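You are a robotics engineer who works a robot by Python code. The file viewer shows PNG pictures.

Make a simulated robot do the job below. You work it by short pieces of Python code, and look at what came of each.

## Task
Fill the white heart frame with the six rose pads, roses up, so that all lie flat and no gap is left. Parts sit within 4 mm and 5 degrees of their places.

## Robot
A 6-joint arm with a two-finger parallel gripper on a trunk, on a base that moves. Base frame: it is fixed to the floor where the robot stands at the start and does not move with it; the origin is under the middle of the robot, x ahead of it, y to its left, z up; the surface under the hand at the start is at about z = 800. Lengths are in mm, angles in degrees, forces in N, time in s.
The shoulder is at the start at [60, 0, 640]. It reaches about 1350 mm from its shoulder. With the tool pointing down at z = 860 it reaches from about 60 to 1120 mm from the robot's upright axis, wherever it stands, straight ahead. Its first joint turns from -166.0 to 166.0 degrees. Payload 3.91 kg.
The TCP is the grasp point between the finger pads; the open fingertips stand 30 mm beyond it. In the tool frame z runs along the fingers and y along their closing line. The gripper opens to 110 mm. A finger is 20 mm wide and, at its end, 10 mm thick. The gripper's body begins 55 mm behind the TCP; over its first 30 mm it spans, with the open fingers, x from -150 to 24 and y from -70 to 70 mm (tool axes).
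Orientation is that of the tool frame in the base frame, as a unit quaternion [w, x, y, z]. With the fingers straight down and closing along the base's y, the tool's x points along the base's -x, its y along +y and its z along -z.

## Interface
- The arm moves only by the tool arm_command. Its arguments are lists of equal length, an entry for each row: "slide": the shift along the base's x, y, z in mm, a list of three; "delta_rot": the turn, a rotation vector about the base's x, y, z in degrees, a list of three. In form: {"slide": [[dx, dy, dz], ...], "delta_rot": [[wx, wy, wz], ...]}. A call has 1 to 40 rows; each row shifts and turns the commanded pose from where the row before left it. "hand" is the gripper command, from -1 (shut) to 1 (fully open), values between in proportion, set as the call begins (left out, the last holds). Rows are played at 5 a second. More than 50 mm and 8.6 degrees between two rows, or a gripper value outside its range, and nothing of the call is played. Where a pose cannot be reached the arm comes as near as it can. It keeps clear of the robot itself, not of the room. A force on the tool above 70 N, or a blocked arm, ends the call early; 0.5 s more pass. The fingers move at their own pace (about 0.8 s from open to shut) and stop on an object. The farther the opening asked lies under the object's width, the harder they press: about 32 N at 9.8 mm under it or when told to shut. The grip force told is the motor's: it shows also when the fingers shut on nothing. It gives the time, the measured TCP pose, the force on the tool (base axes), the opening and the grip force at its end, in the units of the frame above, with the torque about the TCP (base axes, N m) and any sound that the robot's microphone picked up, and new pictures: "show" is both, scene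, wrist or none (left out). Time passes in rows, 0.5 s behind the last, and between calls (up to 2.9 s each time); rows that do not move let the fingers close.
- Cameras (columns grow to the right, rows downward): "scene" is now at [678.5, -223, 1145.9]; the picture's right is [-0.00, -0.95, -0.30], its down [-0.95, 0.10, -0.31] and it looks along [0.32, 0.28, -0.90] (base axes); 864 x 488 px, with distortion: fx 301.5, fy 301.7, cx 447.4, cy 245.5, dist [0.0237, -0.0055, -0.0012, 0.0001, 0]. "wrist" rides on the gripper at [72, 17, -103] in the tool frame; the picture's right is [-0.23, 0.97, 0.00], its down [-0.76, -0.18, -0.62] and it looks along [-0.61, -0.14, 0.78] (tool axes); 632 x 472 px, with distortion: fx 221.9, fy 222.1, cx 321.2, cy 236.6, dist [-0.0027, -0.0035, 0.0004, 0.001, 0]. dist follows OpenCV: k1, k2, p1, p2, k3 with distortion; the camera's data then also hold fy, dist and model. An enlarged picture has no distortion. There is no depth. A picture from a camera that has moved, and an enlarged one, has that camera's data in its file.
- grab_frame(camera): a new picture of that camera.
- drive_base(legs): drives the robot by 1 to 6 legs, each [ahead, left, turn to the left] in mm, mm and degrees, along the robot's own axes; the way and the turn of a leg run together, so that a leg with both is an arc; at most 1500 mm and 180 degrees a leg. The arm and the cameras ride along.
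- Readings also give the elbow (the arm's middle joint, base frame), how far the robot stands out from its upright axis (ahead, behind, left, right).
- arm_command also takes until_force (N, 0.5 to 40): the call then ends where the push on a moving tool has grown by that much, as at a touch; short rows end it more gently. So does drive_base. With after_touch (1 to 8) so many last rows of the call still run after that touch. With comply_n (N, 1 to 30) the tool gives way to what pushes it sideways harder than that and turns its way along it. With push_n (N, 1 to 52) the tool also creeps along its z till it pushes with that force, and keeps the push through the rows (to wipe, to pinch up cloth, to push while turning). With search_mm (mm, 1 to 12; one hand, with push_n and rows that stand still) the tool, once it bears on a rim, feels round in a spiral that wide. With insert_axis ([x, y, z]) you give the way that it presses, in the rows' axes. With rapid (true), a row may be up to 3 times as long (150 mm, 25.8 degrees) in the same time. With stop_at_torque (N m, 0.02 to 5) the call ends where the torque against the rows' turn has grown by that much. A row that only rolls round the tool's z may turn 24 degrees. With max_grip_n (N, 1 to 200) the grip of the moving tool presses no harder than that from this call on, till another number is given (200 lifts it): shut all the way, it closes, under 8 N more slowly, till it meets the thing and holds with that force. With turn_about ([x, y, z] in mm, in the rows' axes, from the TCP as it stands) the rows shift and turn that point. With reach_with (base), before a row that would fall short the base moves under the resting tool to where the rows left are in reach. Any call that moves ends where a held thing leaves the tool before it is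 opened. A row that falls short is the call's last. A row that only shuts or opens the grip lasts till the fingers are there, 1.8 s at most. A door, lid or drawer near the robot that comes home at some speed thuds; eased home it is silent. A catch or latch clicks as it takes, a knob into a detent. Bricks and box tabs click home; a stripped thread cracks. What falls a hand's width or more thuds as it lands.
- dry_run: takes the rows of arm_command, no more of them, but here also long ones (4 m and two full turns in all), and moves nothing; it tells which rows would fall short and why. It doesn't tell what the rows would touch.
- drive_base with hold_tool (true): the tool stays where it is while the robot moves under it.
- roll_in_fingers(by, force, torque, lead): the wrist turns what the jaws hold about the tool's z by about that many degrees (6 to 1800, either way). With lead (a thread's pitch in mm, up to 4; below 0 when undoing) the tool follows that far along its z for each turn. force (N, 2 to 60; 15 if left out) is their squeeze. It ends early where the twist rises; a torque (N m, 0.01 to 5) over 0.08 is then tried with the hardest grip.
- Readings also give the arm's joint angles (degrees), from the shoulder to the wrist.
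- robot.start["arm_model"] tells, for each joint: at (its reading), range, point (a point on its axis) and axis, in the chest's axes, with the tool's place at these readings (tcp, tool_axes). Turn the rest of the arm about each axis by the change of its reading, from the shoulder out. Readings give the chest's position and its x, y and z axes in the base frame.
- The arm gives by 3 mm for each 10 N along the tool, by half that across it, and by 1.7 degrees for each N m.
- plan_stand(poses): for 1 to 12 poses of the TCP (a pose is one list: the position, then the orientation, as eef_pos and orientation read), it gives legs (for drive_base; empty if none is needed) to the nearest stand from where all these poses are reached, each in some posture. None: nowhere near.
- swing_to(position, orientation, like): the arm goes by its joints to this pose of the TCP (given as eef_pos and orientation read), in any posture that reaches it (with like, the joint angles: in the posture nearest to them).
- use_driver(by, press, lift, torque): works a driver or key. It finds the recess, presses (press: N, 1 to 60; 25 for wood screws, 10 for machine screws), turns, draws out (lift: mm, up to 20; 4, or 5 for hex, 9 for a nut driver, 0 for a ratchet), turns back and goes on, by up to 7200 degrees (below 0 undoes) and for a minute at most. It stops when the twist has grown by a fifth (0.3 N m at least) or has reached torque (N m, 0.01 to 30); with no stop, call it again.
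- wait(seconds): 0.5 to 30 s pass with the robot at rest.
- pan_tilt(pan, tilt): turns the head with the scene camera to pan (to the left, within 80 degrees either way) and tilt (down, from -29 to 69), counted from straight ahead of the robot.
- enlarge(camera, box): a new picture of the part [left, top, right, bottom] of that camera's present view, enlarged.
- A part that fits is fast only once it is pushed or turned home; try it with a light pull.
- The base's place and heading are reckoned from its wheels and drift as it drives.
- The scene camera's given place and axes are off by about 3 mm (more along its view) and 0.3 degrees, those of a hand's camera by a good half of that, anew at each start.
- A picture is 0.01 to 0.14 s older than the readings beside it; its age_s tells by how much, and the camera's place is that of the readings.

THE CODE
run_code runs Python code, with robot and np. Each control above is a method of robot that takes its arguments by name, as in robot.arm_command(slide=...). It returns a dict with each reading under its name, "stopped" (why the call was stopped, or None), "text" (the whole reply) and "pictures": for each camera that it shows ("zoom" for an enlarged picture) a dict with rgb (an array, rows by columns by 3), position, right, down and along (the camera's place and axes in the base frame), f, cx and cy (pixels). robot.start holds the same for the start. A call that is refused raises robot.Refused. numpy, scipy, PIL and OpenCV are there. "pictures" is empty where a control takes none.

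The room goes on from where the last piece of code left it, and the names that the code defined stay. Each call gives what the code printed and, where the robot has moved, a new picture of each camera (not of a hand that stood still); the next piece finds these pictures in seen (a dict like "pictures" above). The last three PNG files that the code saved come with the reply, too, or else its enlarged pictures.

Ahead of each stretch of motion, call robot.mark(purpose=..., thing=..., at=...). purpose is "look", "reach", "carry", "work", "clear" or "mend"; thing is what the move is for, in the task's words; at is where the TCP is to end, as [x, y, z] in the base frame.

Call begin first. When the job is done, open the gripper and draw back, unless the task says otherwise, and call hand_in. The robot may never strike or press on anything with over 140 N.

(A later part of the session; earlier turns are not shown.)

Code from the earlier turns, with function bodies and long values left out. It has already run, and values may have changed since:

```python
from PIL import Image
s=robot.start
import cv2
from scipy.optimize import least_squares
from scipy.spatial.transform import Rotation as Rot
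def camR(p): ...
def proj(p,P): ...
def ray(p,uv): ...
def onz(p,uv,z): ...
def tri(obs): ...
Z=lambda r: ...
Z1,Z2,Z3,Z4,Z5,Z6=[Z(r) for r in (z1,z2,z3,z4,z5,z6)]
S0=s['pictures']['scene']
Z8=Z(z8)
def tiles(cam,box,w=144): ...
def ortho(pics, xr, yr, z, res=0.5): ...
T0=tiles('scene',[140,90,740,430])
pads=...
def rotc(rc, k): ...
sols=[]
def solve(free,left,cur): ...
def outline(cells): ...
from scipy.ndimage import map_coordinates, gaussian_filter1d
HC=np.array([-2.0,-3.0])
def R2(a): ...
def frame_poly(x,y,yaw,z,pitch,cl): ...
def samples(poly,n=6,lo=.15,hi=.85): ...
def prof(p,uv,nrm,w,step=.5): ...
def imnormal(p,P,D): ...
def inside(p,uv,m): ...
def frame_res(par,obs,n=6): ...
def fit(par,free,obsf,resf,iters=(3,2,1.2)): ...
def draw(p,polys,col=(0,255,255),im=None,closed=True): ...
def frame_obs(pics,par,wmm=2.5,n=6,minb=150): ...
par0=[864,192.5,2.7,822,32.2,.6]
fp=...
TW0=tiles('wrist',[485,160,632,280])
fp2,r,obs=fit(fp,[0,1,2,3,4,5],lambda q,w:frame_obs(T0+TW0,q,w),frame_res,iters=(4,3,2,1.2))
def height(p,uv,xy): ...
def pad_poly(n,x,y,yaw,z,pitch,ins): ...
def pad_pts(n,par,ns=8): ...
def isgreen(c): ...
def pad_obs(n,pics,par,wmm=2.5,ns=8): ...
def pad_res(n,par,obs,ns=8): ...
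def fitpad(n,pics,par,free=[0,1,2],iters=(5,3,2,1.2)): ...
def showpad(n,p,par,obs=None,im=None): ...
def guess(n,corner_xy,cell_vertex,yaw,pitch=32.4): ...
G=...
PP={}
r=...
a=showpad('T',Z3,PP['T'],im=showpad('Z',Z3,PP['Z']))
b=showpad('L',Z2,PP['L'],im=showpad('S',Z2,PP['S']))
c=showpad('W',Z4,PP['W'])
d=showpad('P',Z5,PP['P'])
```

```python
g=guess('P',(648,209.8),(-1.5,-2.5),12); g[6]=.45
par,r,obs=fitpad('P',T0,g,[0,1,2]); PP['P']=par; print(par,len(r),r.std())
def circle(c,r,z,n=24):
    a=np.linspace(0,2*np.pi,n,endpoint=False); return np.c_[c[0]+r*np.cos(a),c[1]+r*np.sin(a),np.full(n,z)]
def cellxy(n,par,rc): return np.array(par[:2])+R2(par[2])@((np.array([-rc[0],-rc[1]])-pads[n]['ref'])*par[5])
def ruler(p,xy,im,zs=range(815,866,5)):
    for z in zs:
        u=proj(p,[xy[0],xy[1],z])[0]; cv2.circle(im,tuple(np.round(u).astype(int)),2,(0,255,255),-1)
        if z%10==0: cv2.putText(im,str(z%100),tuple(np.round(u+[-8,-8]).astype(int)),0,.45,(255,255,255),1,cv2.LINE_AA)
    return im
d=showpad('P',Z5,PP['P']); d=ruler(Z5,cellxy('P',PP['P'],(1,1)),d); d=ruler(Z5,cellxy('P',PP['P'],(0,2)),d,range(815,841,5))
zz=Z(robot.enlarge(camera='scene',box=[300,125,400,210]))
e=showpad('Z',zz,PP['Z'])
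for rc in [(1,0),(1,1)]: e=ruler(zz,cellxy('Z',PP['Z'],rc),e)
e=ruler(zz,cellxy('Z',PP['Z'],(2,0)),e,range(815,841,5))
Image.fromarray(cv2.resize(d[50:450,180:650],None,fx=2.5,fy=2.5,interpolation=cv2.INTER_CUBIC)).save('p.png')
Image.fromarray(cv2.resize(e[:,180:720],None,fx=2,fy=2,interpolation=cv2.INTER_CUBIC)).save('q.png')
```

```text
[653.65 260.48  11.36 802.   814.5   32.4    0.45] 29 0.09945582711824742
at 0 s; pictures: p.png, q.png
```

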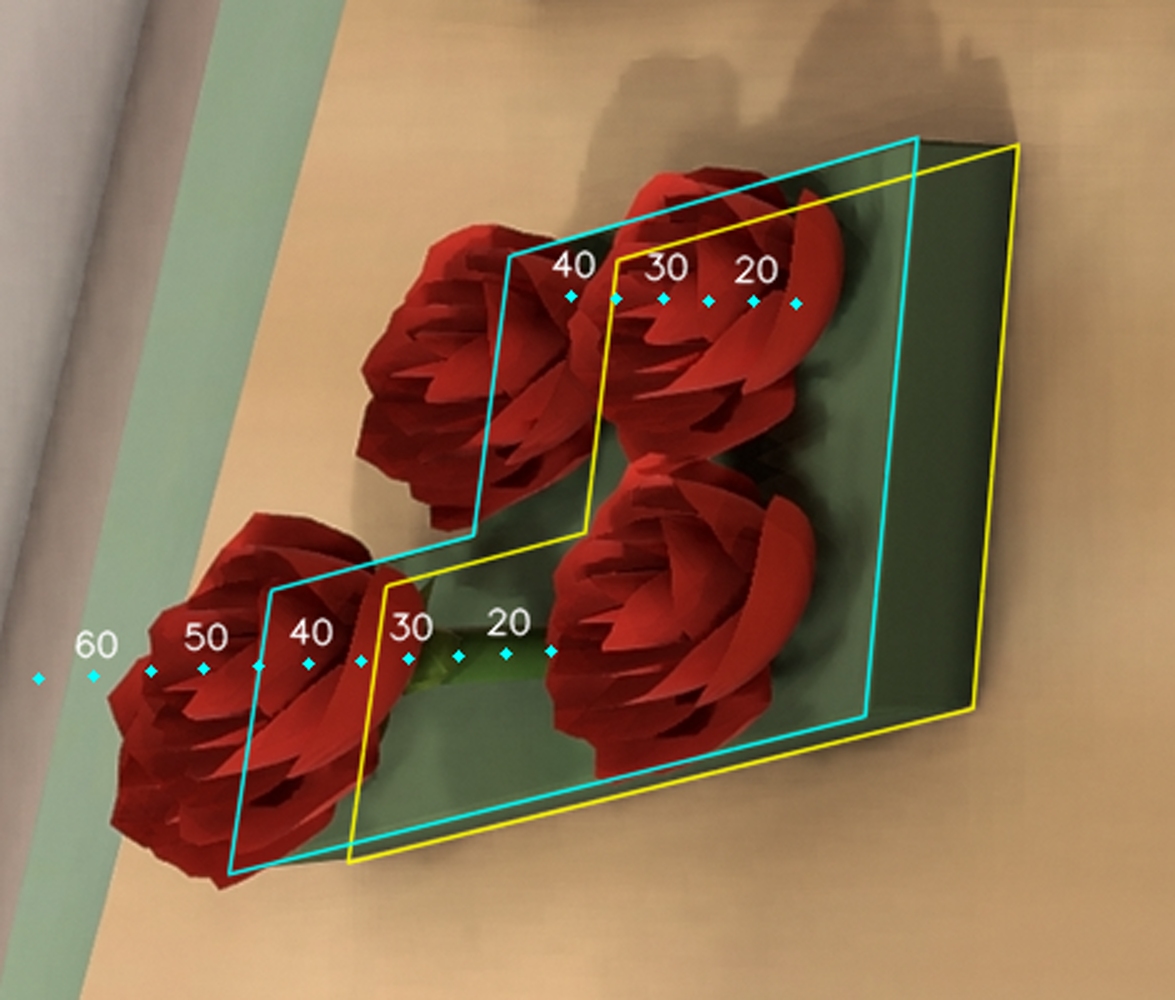

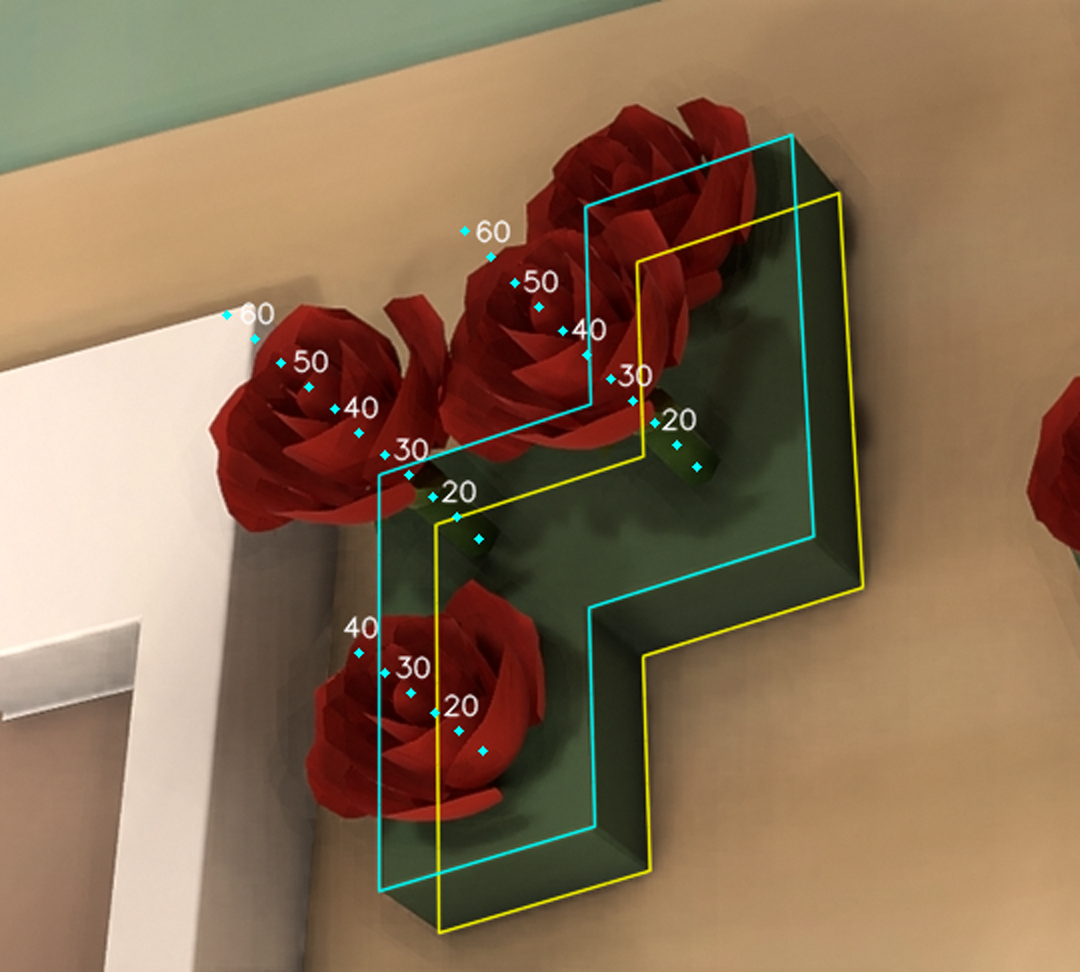

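```python
print('table far edge',onz(S0,[(208,112),(340,57),(480,3)],798))
print('table left edge',onz(S0,[(208,112),(122,480)],798))
print('board',onz(S0,[(646,50),(213,163),(145,415),(774,446)],802))
a=robot.enlarge(camera='wrist',box=[390,150,550,290])
b=robot.enlarge(camera='scene',box=[100,0,500,220])
c=robot.enlarge(camera='wrist',box=[140,180,290,310])
```

```text
table far edge [[1158.22  420.99  798.  ]
 [1199.72   98.44  798.  ]
 [1219.57 -169.83  798.  ]]
table left edge [[1158.22  420.99  798.  ]
 [ 510.29  355.95  798.  ]]
board [[1032.06 -373.99  802.  ]
 [1016.57  355.01  802.  ]
 [ 590.79  341.57  802.  ]
 [ 607.68 -383.27  802.  ]]
at 0 s; pictures: 040_zoom.png, 041_zoom.png, 042_zoom.png
```

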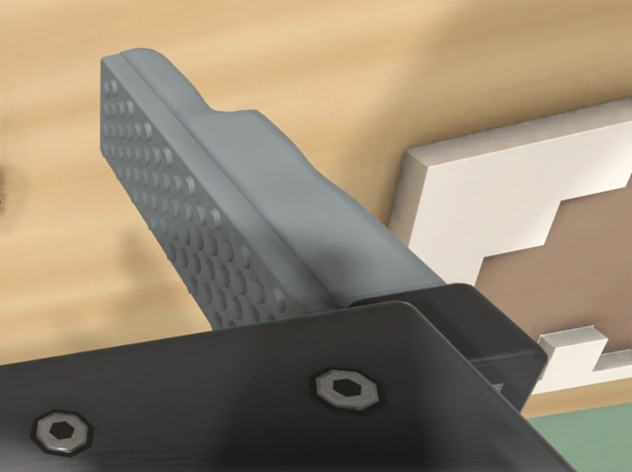

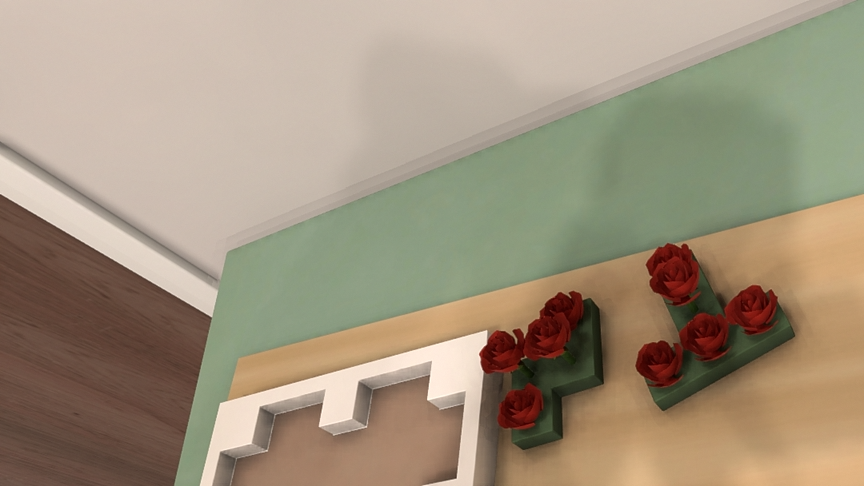

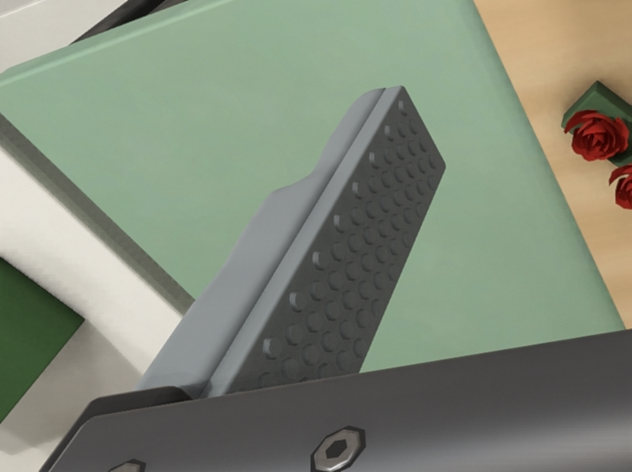

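```python
def q2R(q): return Rot.from_quat([q[1],q[2],q[3],q[0]]).as_matrix()
R0=q2R(s['orientation']); p0=np.array(s['eef_pos'])
for zz,uvs,yy in [(Z(a),[(101,57),(101,151)],55),(Z(c),[(402,86),(445,166)],-55)]:
    o=R0.T@(zz['position']-p0)
    for d in ray(zz,uvs)@R0: print((o+d*(yy-o[1])/d[1]).round(1))
RD=np.diag([-1.,1,-1])
def Ryaw(a): return Rot.from_euler('z',a,degrees=True).as_matrix()@RD
def yaw_of(R): return np.degrees(np.arctan2(-R[1,0],-R[0,0]))
K={n:v[1] for n,v in sols[0].items()}
def target(n,fp):
    q,k,dr,dc=sols[0][n]
    rc=np.mean([np.array(rotc(t,k))+[dr,dc] for t in pads[n]['tall']],0)
    xy=np.array(fp[:2])+R2(fp[2])@((-rc-HC)*fp[4])
    return xy,fp[2]+90*k
for n in pads: print(n,PP[n][:3],target(n,fp2))
def dry(pos,yaw):
    r=robot.dry_run(slide=[(np.array(pos)-p0).tolist()],delta_rot=[[0,0,yaw]]); return r['text']
for n,gy in [('W',-15.9),('T',-66.9),('L',-56.1),('S',98.7),('S',-81.3),('Z',97.8),('Z',-82.2),('P',-78.6)]:
    xy,ty=target(n,fp2); py=gy+ty-PP[n][2]
    print(n,gy,dry([*PP[n][:2],866],gy),'|',round(py),dry([*xy,872],py))
```

```text
[11.7 55.  28.1]
[-7.4 55.  27.8]
[ 12.1 -55.   27. ]
[ -6.6 -55.   27.1]
Z [931.92  21.52   7.76] (array([835.68, 143.18]), np.float64(3.158497223710607))
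T [955.44 -82.33  23.11] (array([897.88, 195.42]), np.float64(93.15849722371061))
W [ 874.35 -288.96  -15.94] (array([894.3, 260.3]), np.float64(3.158497223710607))
L [ 717.07 -321.99   33.88] (array([863.65, 226.07]), np.float64(93.15849722371061))
S [ 676.08 -213.27    8.75] (array([902.35, 114.32]), np.float64(3.158497223710607))
P [653.65 260.48  11.36] (array([800.55, 190.05]), np.float64(93.15849722371061))
W -15.9 every row is in reach | 3 every row is in reach
T -66.9 every row is in reach | 3 every row is in reach
L -56.1 every row is in reach | 3 every row is in reach
S 98.7 every row is in reach | 93 every row is in reach
S -81.3 every row is in reach | -87 every row is in reach
Z 97.8 every row is in reach | 93 every row is in reach
Z -82.2 every row is in reach | -87 every row is in reach
P -78.6 every row is in reach | 3 every row is in reach
at 0 s; pictures: scene, wrist
```

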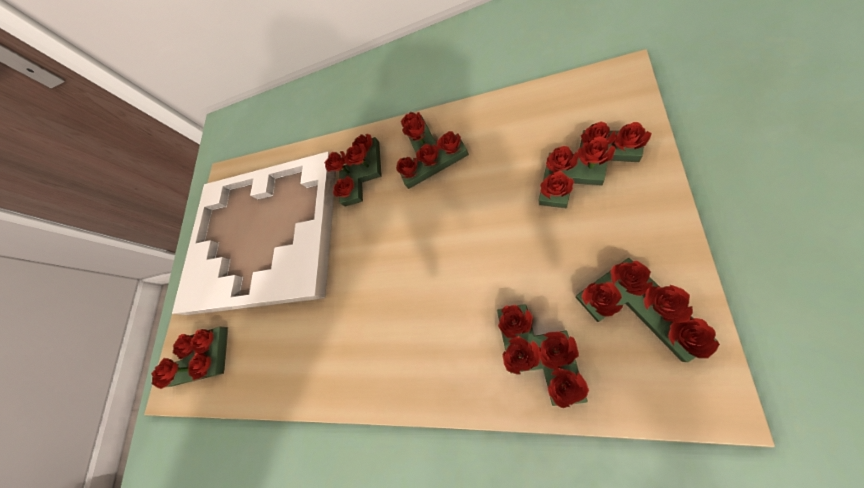

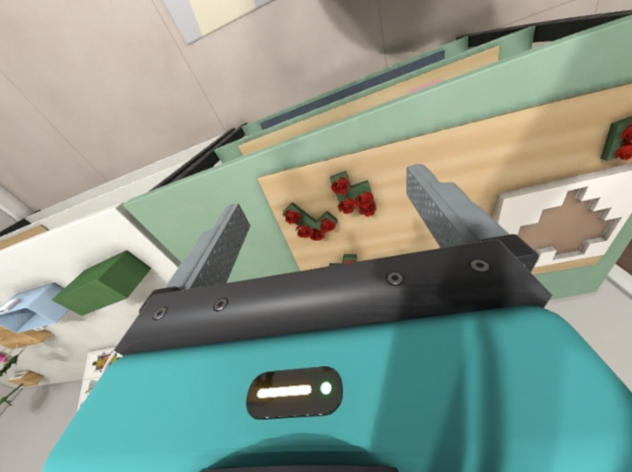

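```python
from scipy.interpolate import CubicSpline, PchipInterpolator
cur=s; LOG=[]
def pose(r=None):
    r=r or cur; return np.array(r['eef_pos'],float), q2R(r['orientation'])
def brief(r):
    p,R=pose(r); tilt=Rot.from_matrix(R@Ryaw(yaw_of(R)).T).as_rotvec(degrees=True)
    print('t',r['time_s'],'pos',p,'yaw %.2f'%yaw_of(R),'tilt',tilt[:2],'F',r['force'],'T',r['wrist_torque'],'gap',r['finger_gap'],'grip',r['grasp_force'],'stop',r['stopped'])
def hand(mm): return mm/55-1
def path_rows(way,Rend,v=40,w=7.0,nmin=3,turn=(0,1),round_=25):
    p,R=pose(); W=[p]+[np.array(q,float) for q in way]
    pts=[W[0]]
    for i in range(1,len(W)-1):   # round the corners
        a,b,c=W[i-1],W[i],W[i+1]; ra=min(round_,np.linalg.norm(a-b)*.5); rc=min(round_*2,np.linalg.norm(c-b)*.5)
        if np.linalg.norm(a-b)>np.linalg.norm(c-b): ra=min(round_*2,np.linalg.norm(a-b)*.5); rc=min(round_,np.linalg.norm(c-b)*.5)
        A=b+(a-b)/np.linalg.norm(a-b)*ra; C=b+(c-b)/np.linalg.norm(c-b)*rc
        for t in np.linspace(0,1,12): pts.append((1-t)**2*A+2*t*(1-t)*b+t*t*C)
    pts.append(W[-1]); pts=np.array(pts); sl=np.r_[0,np.cumsum(np.linalg.norm(np.diff(pts,axis=0),axis=1)+1e-9)]
    rv=Rot.from_matrix(Rend@R.T).as_rotvec(degrees=True)
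    for n in range(nmin,41):
        u=np.linspace(0,1,n+1); e=(1-np.cos(np.pi*u))/2
        Q=np.stack([np.interp(e*sl[-1],sl,pts[:,k]) for k in range(3)],1)
        ur=np.clip((u-turn[0])/(turn[1]-turn[0]),0,1); er=(1-np.cos(np.pi*ur))/2
        D=np.diff(Q,axis=0); DR=np.diff(er)[:,None]*rv
        if np.linalg.norm(D,axis=1).max()<=v and np.linalg.norm(DR,axis=1).max()<=w: break
    return D,DR
def cmd(D,DR=None,**kw):
    global cur
    D=np.array(D,float); DR=np.zeros_like(D) if DR is None else np.array(DR,float)
    r=robot.arm_command(slide=D.tolist(),delta_rot=DR.tolist(),**kw); cur=r; LOG.append(r); brief(r); return r
def go(way,yaw,v=40,w=7.0,nmin=3,turn=(0,1),round_=25,Rend=None,**kw):
    D,DR=path_rows(way,Ryaw(yaw) if Rend is None else Rend,v,w,nmin,turn,round_); return cmd(D,DR,**kw)
tgt=[PP['W'][0],PP['W'][1],912]
robot.mark(purpose='reach',thing='rose pad (W shape)',at=[tgt[0],tgt[1],866])
r=go([[tgt[0]-30,tgt[1],960],tgt],PP['W'][2],hand=hand(52),show='both')
print(r['text'])
for c,p in r['pictures'].items(): print(c,{k:v for k,v in p.items() if k!='rgb'})
```

```text
t 4.4 pos [ 874.  -288.5  911.8] yaw -15.98 tilt [ 0.23 -0.03] F [0.2, -0.2, 1.1] T [0.0, -0.02, 0.01] gap 52.1 grip 0.0 stop None
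time_s: 4.4
eef_pos: [874.0, -288.5, 911.8]
orientation: [0.0, 0.139, 0.99, 0.002]
force: [0.2, -0.2, 1.1]
wrist_torque: [0.0, -0.02, 0.01]
finger_gap: 52.1
grasp_force: 0.0
joint angles: [19.6, 27.0, 0.0, 71.2, 0.2, 81.7, -3.6]
elbow: [351.7, -102.2, 1146.8]
joints allow a turn about the tool's z of: [170.0, -160.0]
robot x, y, heading: [-1.1, 0.4, 0.2]
stands out: [1035.0, 305.0, 305.0, 353.0]
chest position: [63.6, -1.3, 645.6]
chest axes: [[1.0, 0.0, -0.005], [0.0, 1.0, 0.0014], [0.005, -0.0014, 1.0]]
head pan, tilt: [17.4, -18.9]
scene {'position': array([1013. , -304.3,  968. ]), 'right': array([-0.26, -0.92, -0.3 ]), 'down': array([-0.88,  0.35, -0.31]), 'along': array([ 0.39,  0.19, -0.9 ]), 'f': 301.5, 'cx': 447.4, 'cy': 245.5, 'fy': 301.7, 'dist': array([ 0.02, -0.01, -0.  ,  0.  ,  0.  ]), 'model': 'radial', 'age_s': 0.044}
wrist {'position': array([ 808.7, -253.3, 1014.9]), 'right': array([0.49, 0.87, 0.  ]), 'down': array([ 0.68, -0.38,  0.62]), 'along': array([ 0.54, -0.3 , -0.78]), 'f': 221.9, 'cx': 321.2, 'cy': 236.6, 'fy': 222.1, 'dist': array([-0., -0.,  0.,  0.,  0.]), 'model': 'radial', 'age_s': 0.022}
at 4 s; pictures: scene, wrist
```

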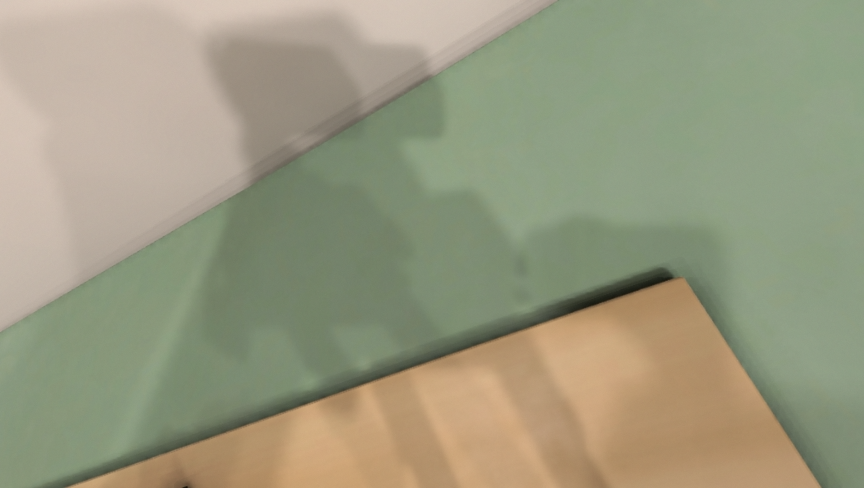

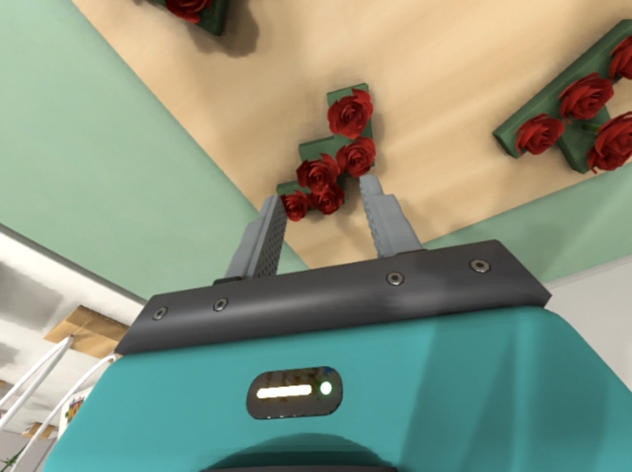

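```python
VIEWS=[]
def addview(name,r,sc,wr,head):
    VIEWS.append(dict(name=name,pose=pose(r),scene=sc,wrist=wr,head=head,r=r)); return VIEWS[-1]
addview('start',s,T0,TW0+tiles('wrist',[0,0,1,1])[:0]+[Z6,Z8],0)
robot.mark(purpose='look',thing='rose pad (W shape)',at=list(cur['eef_pos']))
r=robot.pan_tilt(pan=0,tilt=45); cur=r; brief(r)
p=r['pictures']['scene']; print({k:v for k,v in p.items() if k!='rgb'})
P_,R_=pose(); print(R_.T@(p['position']-P_), camR(p)@R_)
```

```text
t 6.0 pos [ 874.  -288.6  911.8] yaw -15.98 tilt [ 0.23 -0.03] F [0.3, -1.0, 0.6] T [-0.02, -0.01, 0.0] gap 52.1 grip 0.0 stop None
{'position': array([ 935.5, -299.3,  951.2]), 'right': array([-0.27, -0.96, -0.07]), 'down': array([-0.84,  0.2 ,  0.5 ]), 'along': array([-0.46,  0.2 , -0.86]), 'f': 301.5, 'cx': 447.4, 'cy': 245.5, 'fy': 301.7, 'dist': array([ 0.02, -0.01, -0.  ,  0.  ,  0.  ]), 'model': 'radial', 'age_s': 0.044}
[-62.05   6.81 -39.41] [[ 0.   -1.    0.07]
 [ 0.87 -0.04 -0.5 ]
 [ 0.5   0.06  0.86]]
at 6 s; pictures: scene, wrist, 062_zoom.png
```

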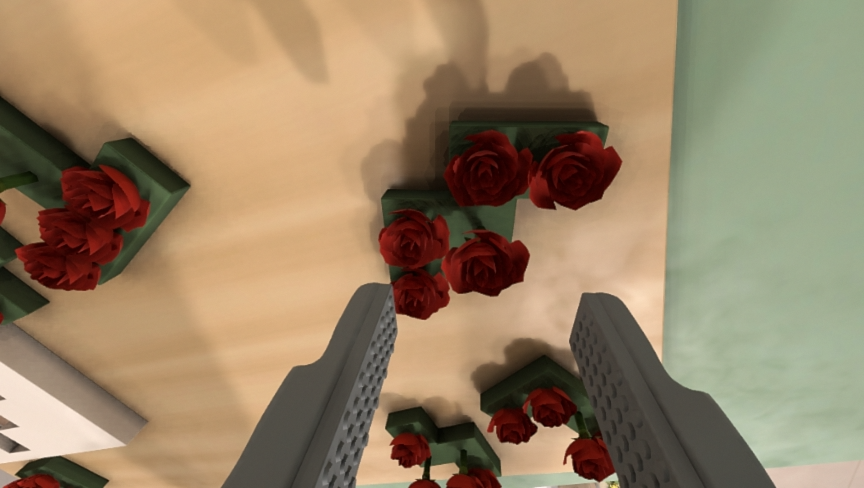

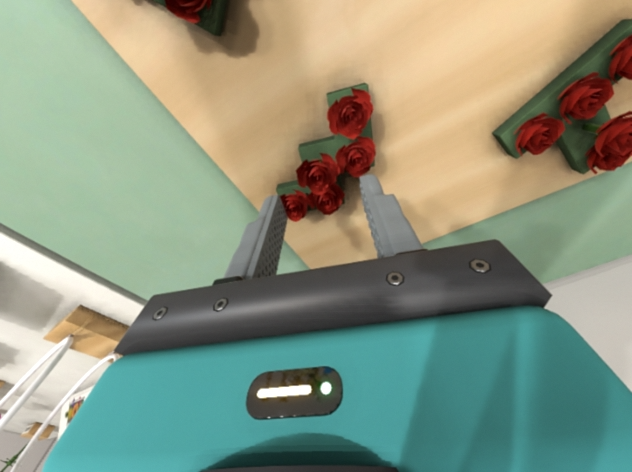

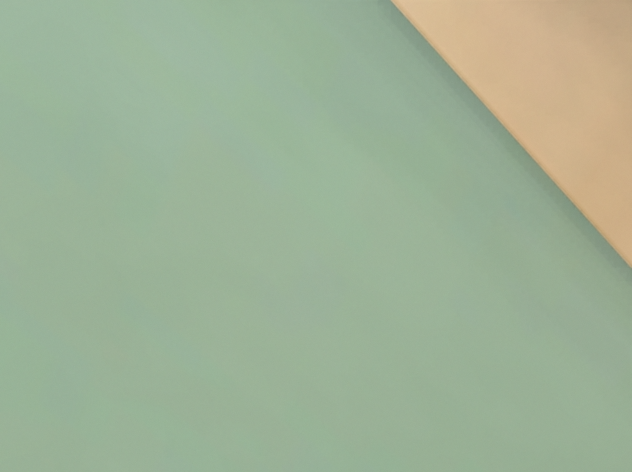

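```python
CAL={'scene':np.zeros(6),'wrist':np.zeros(6)}
def corr(p,d,vd=None,vp=None):
    R=camR(p); q=dict(p); pos=np.array(p['position'],float)+R.T@d[:3]
    R=Rot.from_rotvec(d[3:],degrees=True).as_matrix()@R
    if vd is not None:
        M=Rot.from_rotvec(vd[3:],degrees=True).as_matrix(); pos=vp+M@(pos-vp)+vd[:3]; R=R@M.T
    q['position']=pos; q['right'],q['down'],q['along']=R; q['_R']=R; return q
_camR=camR
def camR(p):
    if '_R' not in p: p['_R']=_camR(p)
    return p['_R']
def snap(cam,base,P,pad=8,maxw=None):
    W,H=(864,488) if cam=='scene' else (632,472)
    P=np.array(P); fr=(P-base['position'])@base['along']>15
    if not fr.any(): return []
    uv=proj(base,P[fr]); lo=np.maximum(uv.min(0)-pad,0); hi=np.minimum(uv.max(0)+pad,[W,H if cam=='scene' else 300])
    if (hi-lo).min()<25: return []
    maxw=maxw or (300 if cam=='scene' else 170); maxh=maxw*H/W
    nx=int(np.ceil((hi[0]-lo[0])/maxw)); ny=int(np.ceil((hi[1]-lo[1])/maxh)); out=[]
    xs=np.linspace(lo[0],hi[0],nx+1); ys=np.linspace(lo[1],hi[1],ny+1)
    for i in range(nx):
        for j in range(ny):
            b=[int(max(0,xs[i]-4)),int(max(0,ys[j]-4)),int(min(W,xs[i+1]+4)),int(min(H,ys[j+1]+4))]
            out.append(Z(robot.enlarge(camera=cam,box=b)))
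    return out
def prism(n,par): return np.r_[pad_poly(n,*par[:3],par[3],*par[5:]),pad_poly(n,*par[:3],par[4],*par[5:])]
def capture(name,objs,extra={}):
    V=dict(name=name,pose=pose(),pics=[],r=cur,base={})
    for cam in ('scene','wrist'):
        base=robot.grab_frame(camera=cam)['pictures'][cam]; V['base'][cam]=base
        for o in objs:
            P=frame_poly(*FP) if o=='F' else prism(o,extra.get(o,PP[o]))
            for p in snap(cam,base,P): V['pics'].append((cam,o,p))
    V['d']=np.zeros(6); VIEWS.append(V); return V
FP=fp2.copy()
for n in PP: PP[n][6]=.45
VIEWS=[dict(name='start',pose=pose(s),d=np.zeros(6),pics=[('scene',o,p) for o in ['F']+list(pads) for p in T0]+[('wrist','F',p) for p in TW0]+[('wrist','S',Z6),('wrist','L',Z6),('wrist','P',Z8)])]
V=capture('hoverW',['W','T','L','S'])
print([(c,o) for c,o,p in V['pics']])
def cp(V,cam,p): return corr(p,CAL[cam],V['d'],V['pose'][0])
def sheet(ims,cols=2,h=472):
    ims=[cv2.resize(i,(int(i.shape[1]*h/i.shape[0]),h)) for i in ims]; w=max(i.shape[1] for i in ims)
    ims=[np.pad(i,((0,0),(0,w-i.shape[1]),(0,0))) for i in ims]
    while len(ims)%cols: ims.append(np.zeros_like(ims[0]))
    return np.vstack([np.hstack(ims[i:i+cols]) for i in range(0,len(ims),cols)])
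Image.fromarray(sheet([showpad(o,cp(V,c,p),PP[o]) for c,o,p in V['pics'] if o in 'WT'],2)).save('p.png')
```

```text
[('scene', 'W'), ('scene', 'W'), ('scene', 'T'), ('scene', 'T'), ('scene', 'L'), ('scene', 'S'), ('wrist', 'W'), ('wrist', 'W'), ('wrist', 'T'), ('wrist', 'T'), ('wrist', 'L'), ('wrist', 'L'), ('wrist', 'S'), ('wrist', 'S'), ('wrist', 'S'), ('wrist', 'S'), ('wrist', 'S'), ('wrist', 'S'), ('wrist', 'S'), ('wrist', 'S'), ('wrist', 'S')]
at 6 s; pictures: p.png
```

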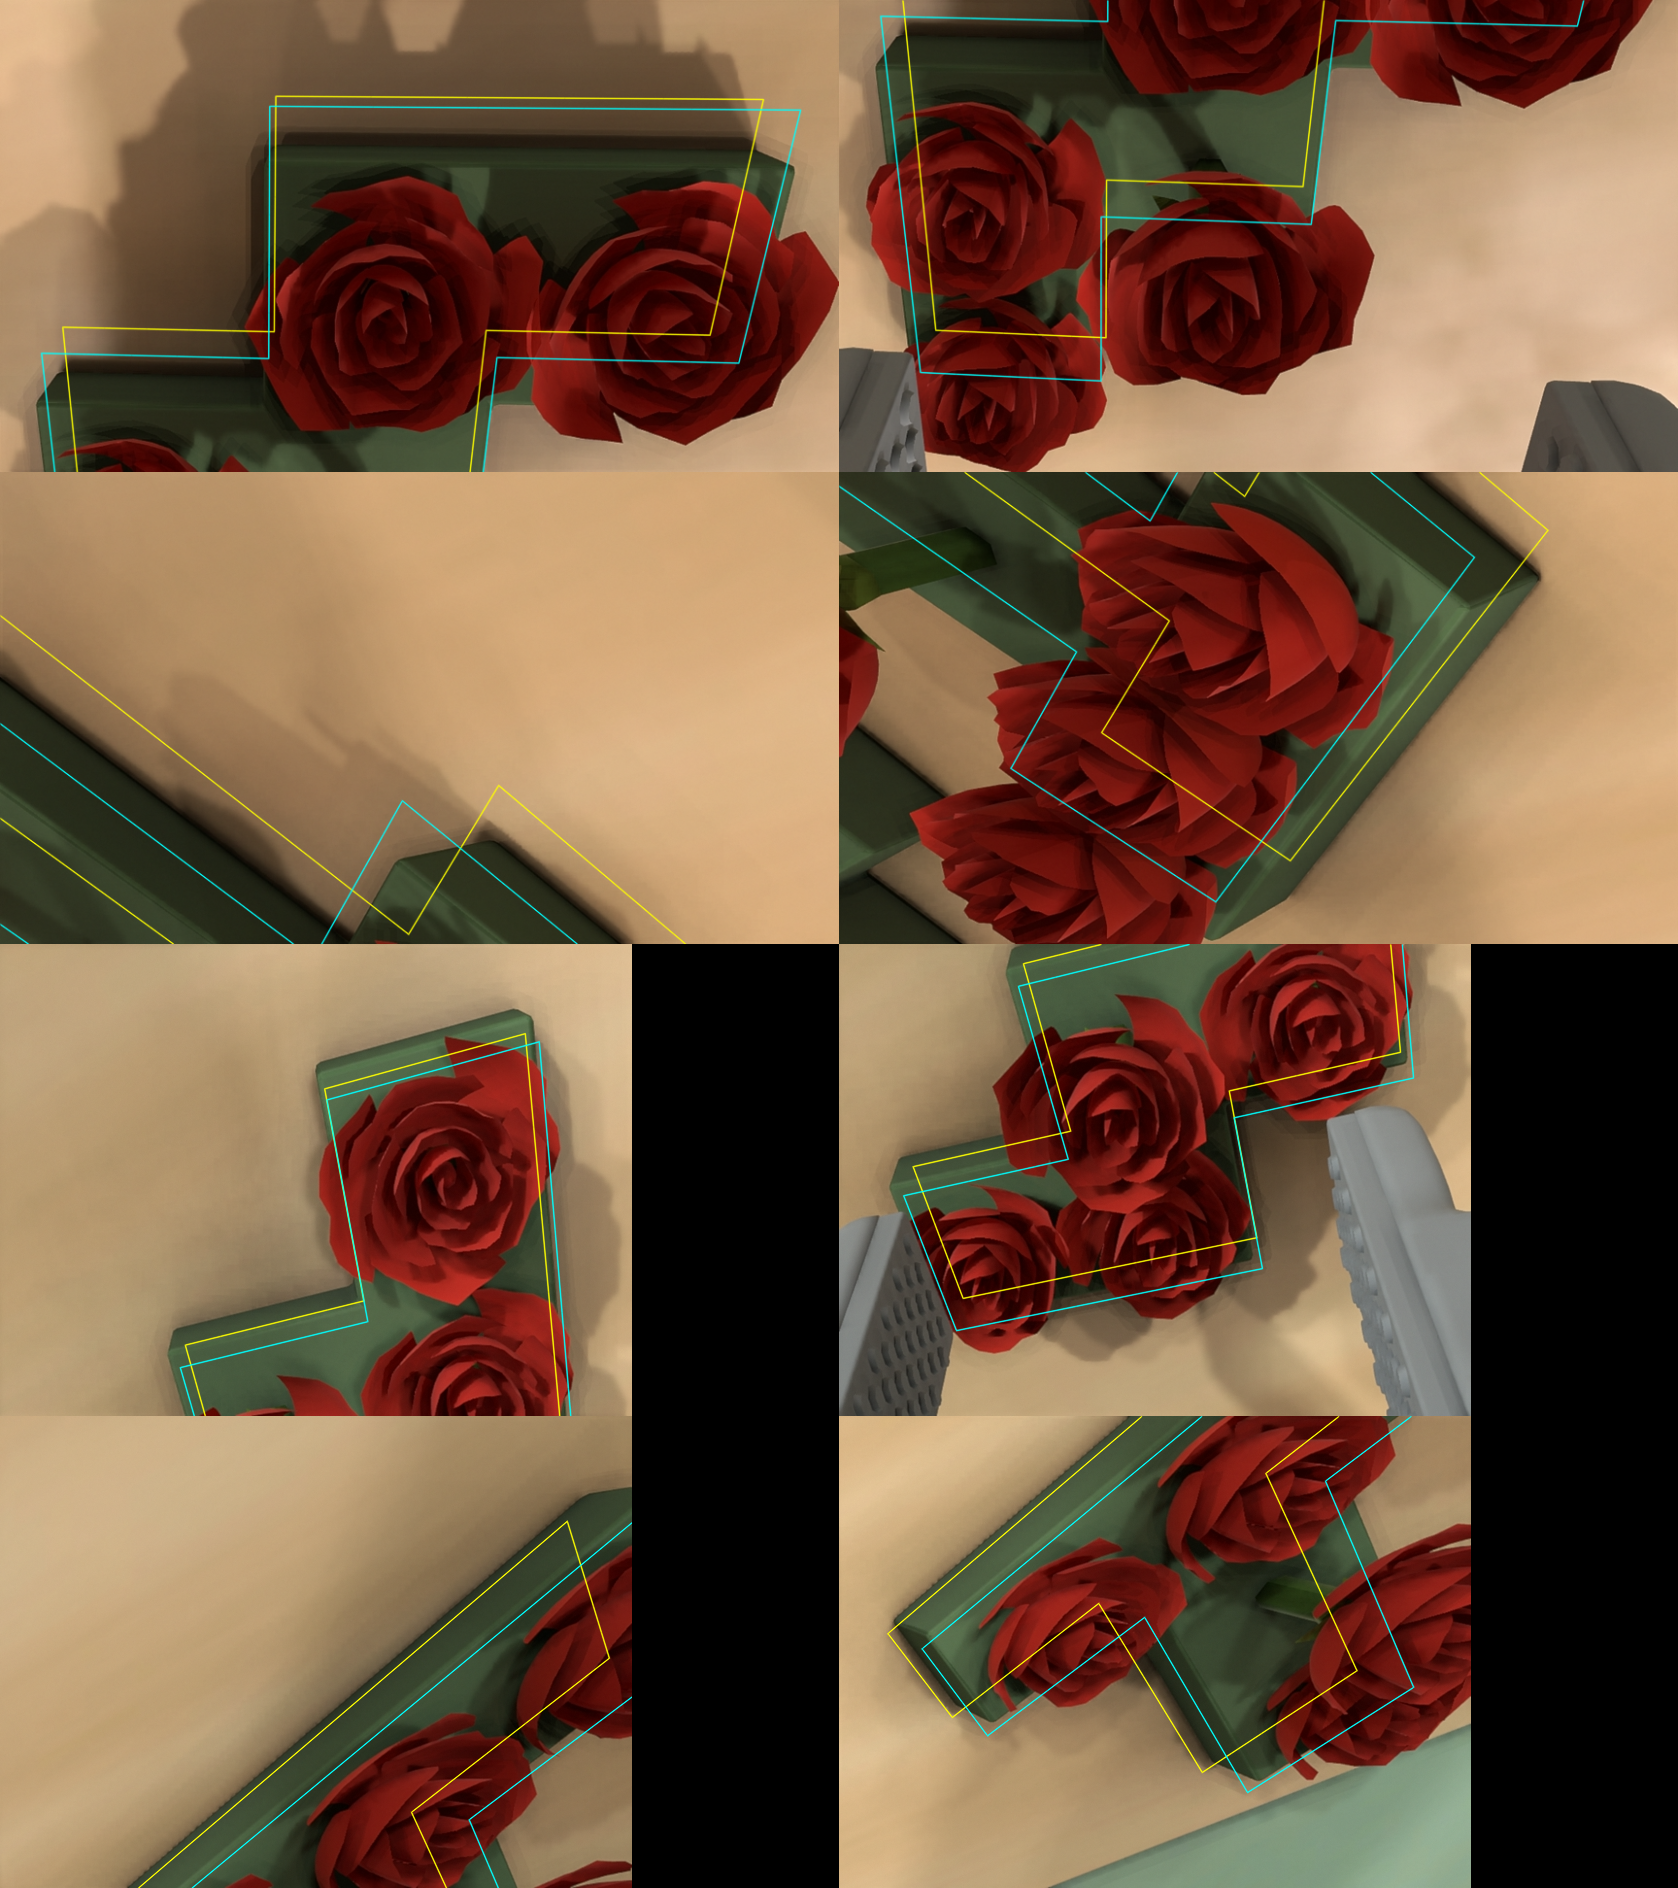

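```python
GEO=dict(z0=802.,th=12.5,pitch=32.4,ins=.45)
def ppar(n,xyyaw=None,z=None):
    x=PP[n][:3] if xyyaw is None else xyyaw; z=GEO['z0'] if z is None else z
    return np.array([*x,z,z+GEO['th'],GEO['pitch'],GEO['ins']])
def gather(V,objs=None,iters=(8,5,3,2,1.2),verbose=True,init={}):
    V.setdefault('obs',{})
    for cam in ('scene','wrist'):
        for o in sorted({o for c,o,p in V['pics'] if c==cam}):
            if objs and o not in objs: continue
            raw=[p for c,oo,p in V['pics'] if c==cam and oo==o]; pics=[cp(V,cam,p) for p in raw]
            for a,b in zip(pics,raw): a['raw']=b
            try:
                if o=='F':
                    par,r,obs=fit(FP,[0,1,2],lambda q,w:frame_obs(pics,q,w),frame_res,iters); d=par[:3]-FP[:3]
                else:
                    g=init.get(o,ppar(o)); par,r,obs=fitpad(o,pics,g,[0,1,2],iters); d=par[:3]-g[:3]
            except ValueError: 
                if verbose: print(V['name'],cam,o,'none')
                V['obs'].pop((cam,o),None); continue
            if verbose: print(V['name'],cam,o,'shift',d,'n',len(r),'med %.2f'%np.median(abs(r)))
            if len(r)>=6: V['obs'][(cam,o)]=[(p['raw'],i,q,nr,sc) for p,i,q,nr,sc in obs]
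for V in VIEWS: gather(V)
```

```text
start scene F shift [0.11 1.37 0.09] n 201 med 0.17
start scene L shift [-0.01  0.01 -0.  ] n 34 med 0.07
start scene P shift [ 0. -0.  0.] n 29 med 0.13
start scene S shift [-0.  0.  0.] n 31 med 0.02
start scene T shift [-0.08 -0.03 -0.01] n 28 med 0.07
start scene W shift [-0.06 -0.02  0.01] n 75 med 0.09
start scene Z shift [0.05 0.08 0.02] n 41 med 0.09
start wrist F shift [-0.09 -0.24 -0.05] n 250 med 0.10
start wrist L shift [ 1.16 -0.33 -0.04] n 32 med 0.05
start wrist P shift [ 0.43 -0.55 -0.22] n 13 med 0.04
start wrist S shift [ 1.22 -0.52  0.08] n 29 med 0.02
hoverW scene L none
hoverW scene S shift [-10.67   3.31   0.95] n 19 med 0.19
hoverW scene T shift [-6.46  7.71  0.42] n 12 med 0.16
hoverW scene W shift [-5.84  1.98 -2.05] n 14 med 0.13
hoverW wrist L none
hoverW wrist S none
hoverW wrist T shift [-2.77  1.13  0.2 ] n 25 med 0.12
hoverW wrist W shift [-3.23 -0.15  0.69] n 34 med 0.21
at 6 s; pictures: none, as the robot has not moved
```

```python
def pad_obs(n,pics,par,wmm=2.5,ns=8):
    P,D=pad_pts(n,par,ns); obs=[]; h=len(P)//2
    out=np.c_[D[:,1],-D[:,0],np.zeros(len(D))]
    for p in pics:
        facing=((np.array(p['position'])-P)*out).sum(1)>0
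        sil=np.r_[facing[:h],~facing[h:]]
        uv,nr,sc=imnormal(p,P,D); ok=sil&inside(p,uv,8)&((P-p['position'])@p['along']>10)
        if ok.sum()==0: continue
        w=max(4,wmm*np.median(sc[ok]))
        t,pr=prof(p,uv,nr,w+3); sg=(pr[...,0]-pr[...,1])/(pr[...,0]+pr[...,1]+60)*200
        g=gaussian_filter1d(np.minimum(sg,35),1.6,axis=1,order=1)
        m=7; inc=np.roll(pr,m,1); outc=np.roll(pr,-m,1)
        good=(inc[...,1]>inc[...,0]-1)&(inc[...,1]<150)&(inc[...,2]<inc[...,1]*.92+2)&(outc[...,0]>outc[...,1]*1.02)&(outc[...,1]>.56*outc[...,0])&(outc[...,0]>45)&(outc[...,0]>inc[...,0]+8)
        gg=np.where(good,g,-1); i=gg[:,m:-m].argmax(1)+m; ar=np.arange(len(i)); gm=gg[ar,i]
        den=g[ar,i-1]-2*g[ar,i]+g[ar,i+1]; off=np.where(den<0,.5*(g[ar,i-1]-g[ar,i+1])/np.minimum(den,-1e-9),0)
        tt=t[i]+np.clip(off,-1,1)*.5; q=uv+nr*tt[:,None]
        ok&=(gm>1.2)&(abs(off)<1)&inside(p,q,5)
        idx=np.where(ok)[0]
        if len(idx): obs.append((p,idx,q[idx],nr[idx],sc[idx]))
    return obs
for V in VIEWS: gather(V)
FING=[]  # (cam, raw picture, uv, tool-frame point without z, tool pose)
def ba(views,freepads,verbose=True,sv=(.25,.06),extra=None):
    global FP
    names=list(freepads)
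    def pack():
        return np.r_[CAL['scene'],CAL['wrist'],FP[:4],FP[5],[GEO[k] for k in ('z0','th','pitch','ins')],np.concatenate([PP[n][:3] for n in names]+[np.zeros(0)]),np.concatenate([V['d'] for V in views])]
    def unpack(x):
        CAL['scene']=x[:6].copy(); CAL['wrist']=x[6:12].copy(); FP[:4]=x[12:16]; FP[5]=x[16]
        for k,v in zip(('z0','th','pitch','ins'),x[17:21]): GEO[k]=v
        FP[4]=GEO['pitch']
        for j,n in enumerate(names): PP[n]=ppar(n,x[21+3*j:24+3*j])
        o=21+3*len(names)
        for j,V in enumerate(views): V['d']=x[o+6*j:o+6*j+6].copy()
    def res(x,detail=False):
        unpack(x); out=[]; FPt=samples(frame_poly(*FP),6)[0]; PPt={n:pad_pts(n,ppar(n))[0] for n in names}
        for V in views:
            for (cam,o),obs in V['obs'].items():
                if o!='F' and o not in names: continue
                P=FPt if o=='F' else PPt[o]; c0=cp(V,cam,obs[0][0]); rr=[]
                for p,i,q,nr,sc in obs:
                    c=dict(c0); c['f'],c['cx'],c['cy']=p['f'],p['cx'],p['cy']
                    rr.append(((proj(c,P[i])-q)*nr).sum(1)/sc)
                rr=np.concatenate(rr)
                if detail: print(V['name'],cam,o,len(rr),'med %.2f mean %.2f'%(np.median(abs(rr)),np.median(rr)))
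                out.append(rr/.2*min(1,np.sqrt(40/len(rr))))
        pri=np.r_[x[:3]/[2.5,2.5,4],x[3:6]/.3,x[6:9]/[1.6,1.6,2.5],x[9:12]/.18,np.concatenate([V['d']/np.repeat(sv,3) for V in views])]
        if extra: pri=np.r_[pri,extra()]
        r=np.concatenate(out); r=np.sign(r)*np.sqrt(2*np.log1p(r*r/2)*1.0)
        return np.r_[r,pri]
    r=least_squares(res,pack(),x_scale=1.,diff_step=None,max_nfev=25); res(r.x,verbose)
    sd=np.sqrt(np.diag(np.linalg.pinv(r.jac.T@r.jac)))
    print('scene',CAL['scene'],sd[:6]); print('wrist',CAL['wrist'],sd[6:12]); print('frame',FP,sd[12:17]); print({k:round(float(v),2) for k,v in GEO.items()},sd[17:21])
    for j,n in enumerate(names): print(n,PP[n][:3],sd[21+3*j:24+3*j])
    for V in views: print(V['name'],V['d'])
ba(VIEWS,list(pads),verbose=False)
for V in VIEWS: gather(V,iters=(3,2,1.2),verbose=False)
ba(VIEWS,list(pads))
V=VIEWS[-1]
Image.fromarray(sheet([showpad(o,cp(V,c,p),PP[o]) for c,o,p in V['pics'] if o in 'W'],2)).save('p.png')
```

```text
start scene F shift [0.11 1.37 0.09] n 201 med 0.17
start scene L shift [ 0.04 -0.15 -0.05] n 36 med 0.06
start scene P shift [-0.12  0.29  0.23] n 28 med 0.19
start scene S shift [-0.01 -0.07  0.03] n 31 med 0.07
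start scene T shift [0.14 0.07 0.04] n 28 med 0.07
start scene W shift [ 0.18 -0.03  0.05] n 77 med 0.08
start scene Z shift [ 0.28  0.25 -0.04] n 60 med 0.10
start wrist F shift [-0.09 -0.24 -0.05] n 250 med 0.10
start wrist L shift [ 1.79 -0.68 -0.13] n 32 med 0.05
start wrist P shift [ 0.61 -0.24 -0.14] n 13 med 0.05
start wrist S shift [ 1.62 -0.63  0.33] n 31 med 0.15
hoverW scene L shift [-9.09  2.16  1.  ] n 7 med 0.04
hoverW scene S shift [-10.34   3.19   0.34] n 32 med 0.20
hoverW scene T shift [-6.07  6.68  0.74] n 23 med 0.16
hoverW scene W none
hoverW wrist L shift [-0.73  1.09  0.17] n 1 med 0.00
hoverW wrist S none
hoverW wrist T shift [-2.7   1.36  0.34] n 30 med 0.10
hoverW wrist W shift [-3.16 -0.28  0.66] n 36 med 0.21
scene [ 1.5  -1.39 -0.35  0.22  0.09 -0.12] [1.23 0.37 0.22 0.05 0.04 0.03]
wrist [ 0.27  0.42  0.65  0.09  0.03 -0.16] [1.09 0.47 0.63 0.05 0.03 0.04]
frame [862.62 187.09   3.02 827.99  32.05   0.56] [0.49 1.67 0.05 0.46 0.04]
{'z0': 808.07, 'th': 11.89, 'pitch': 32.05, 'ins': 0.71} [0.4  0.07 0.04 0.03]
Z [927.62  16.22   7.55] [0.41 1.51 0.1 ]
T [950.47 -85.87  23.04] [0.38 1.42 0.07]
W [ 870.38 -288.81  -16.16] [0.31 1.23 0.07]
L [ 716.15 -321.4    33.7 ] [0.33 1.19 0.07]
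S [ 675.99 -214.27    8.7 ] [0.35 1.27 0.07]
P [654.12 253.05  11.26] [0.56 1.72 0.1 ]
start [ 0.06  0.09  0.08 -0.01  0.   -0.01]
hoverW [-0.06 -0.09 -0.08 -0.01 -0.02  0.04]
start scene F 200 med 0.05 mean -0.01
start scene L 36 med 0.03 mean -0.02
start scene P 28 med 0.06 mean 0.06
start scene S 32 med 0.06 mean -0.03
start scene T 28 med 0.03 mean 0.00
start scene W 76 med 0.06 mean -0.04
start scene Z 60 med 0.05 mean 0.02
start wrist F 250 med 0.04 mean 0.01
start wrist L 32 med 0.04 mean 0.01
start wrist P 13 med 0.04 mean 0.01
start wrist S 30 med 0.03 mean 0.01
hoverW scene S 32 med 0.08 mean -0.04
hoverW scene T 21 med 0.02 mean -0.01
hoverW wrist T 29 med 0.03 mean 0.03
hoverW wrist W 36 med 0.03 mean -0.03
hoverW scene L 6 med 0.11 mean -0.08
hoverW scene W 16 med 0.02 mean -0.00
scene [ 1.67 -1.33 -0.3   0.21  0.11 -0.14] [1.21 0.36 0.2  0.05 0.04 0.03]
wrist [ 0.21  0.29  0.66  0.1   0.03 -0.18] [1.08 0.46 0.63 0.05 0.03 0.04]
frame [862.6  187.08   3.01 827.86  32.05   0.57] [0.48 1.67 0.05 0.45 0.04]
{'z0': 807.96, 'th': 11.88, 'pitch': 32.05, 'ins': 0.71} [0.39 0.07 0.04 0.03]
Z [927.57  16.15   7.55] [0.4 1.5 0.1]
T [950.43 -85.95  23.04] [0.37 1.41 0.07]
W [ 870.32 -288.85  -16.16] [0.3  1.23 0.08]
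L [ 716.1  -321.46   33.69] [0.33 1.19 0.07]
S [ 675.94 -214.35    8.67] [0.35 1.26 0.07]
P [654.07 253.01  11.25] [0.55 1.71 0.1 ]
start [ 0.06  0.1   0.08 -0.03  0.    0.  ]
hoverW [-0.06 -0.1  -0.08 -0.04 -0.03  0.03]
at 6 s; pictures: p.png
```

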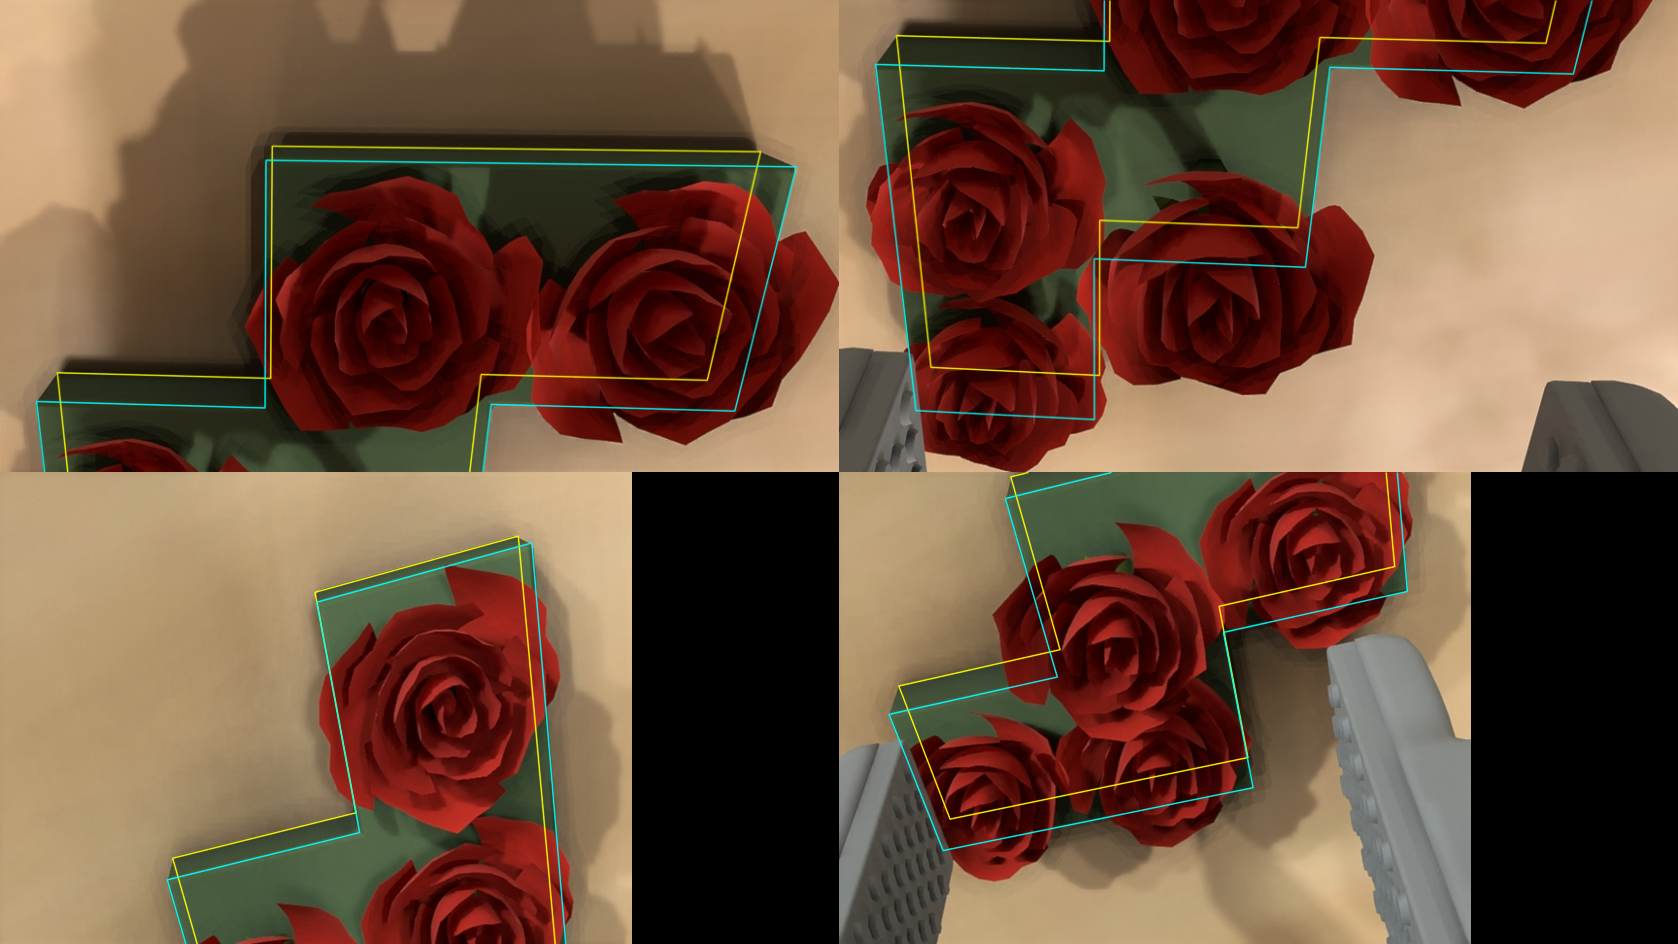

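```python
V=VIEWS[-1]; ws=[cp(V,c,p) for c,o,p in V['pics'] if o=='W']
sA,sB,wA,wB=ws
k=864/839
print('tall',tri([(sB,((1218-839)*k,315*k)),(wB,(1113-839,655-472))]),cellxy('W',PP['W'],(1,1)))
print('short(1,0)',tri([(sB,((975-839)*k,222*k)),(wB,(1320-839,561-472))]),cellxy('W',PP['W'],(1,0)))
print('short(2,0)',tri([(sB,((985-839)*k,405*k)),(wA,(448,712-472))]),cellxy('W',PP['W'],(2,0)))
print('short(0,1)',tri([(sA,(385*k,322*k)),(wB,(1157-839,775-472))]),cellxy('W',PP['W'],(0,1)))
fs=cp(V,'scene',Z(robot.enlarge(camera='scene',box=[340,260,630,400])))
fw=cp(V,'wrist',Z(robot.enlarge(camera='wrist',box=[255,150,395,250])))
P_,R_=pose()
def tl(P): return np.array(P)@R_.T+P_
polys=[tl([[-10,sg*26,30],[10,sg*26,30],[10,sg*26,0],[-10,sg*26,0]]) for sg in (1,-1)]
Image.fromarray(sheet([draw(fs,polys),draw(fw,polys)],1,700)).save('p.png')
# side view of the T pad's tall rose for its profile
tp=cp(V,'wrist',Z(robot.enlarge(camera='wrist',box=[540,90,632,180])))
im=tp['rgb'].copy(); c=cellxy('T',PP['T'],(1,1))
im=ruler(tp,c,im,range(820,866,5)); im=draw(tp,[circle(c,14,z) for z in (842,856)],im=im)
lp=cp(V,'scene',Z(robot.enlarge(camera='scene',box=[470,360,640,488])))
im2=lp['rgb'].copy(); c=cellxy('L',PP['L'],(1,1)); im2=ruler(lp,c,im2,range(820,866,5)); im2=draw(lp,[circle(c,14,z) for z in (842,856)],im=im2)
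c=cellxy('L',PP['L'],(0,0)); im2=draw(lp,[circle(c,14,z) for z in (823,837)],im=im2)
Image.fromarray(sheet([im,im2],1,700)).save('q.png')
```

```text
tall (array([ 870.1, -289.3,  855.2]), array([0.1, 0.1])) [ 870.32 -288.85]
short(1,0) (array([ 879.3, -258.6,  836.6]), array([0.5, 0.5])) [ 879.24 -258.07]
short(2,0) (array([ 848.2, -249.3,  835.3]), array([0., 0.])) [ 848.45 -249.15]
short(0,1) (array([ 901.1, -297.9,  834.9]), array([0.5, 0.5])) [ 901.1  -297.77]
at 6 s; pictures: p.png, q.png
```

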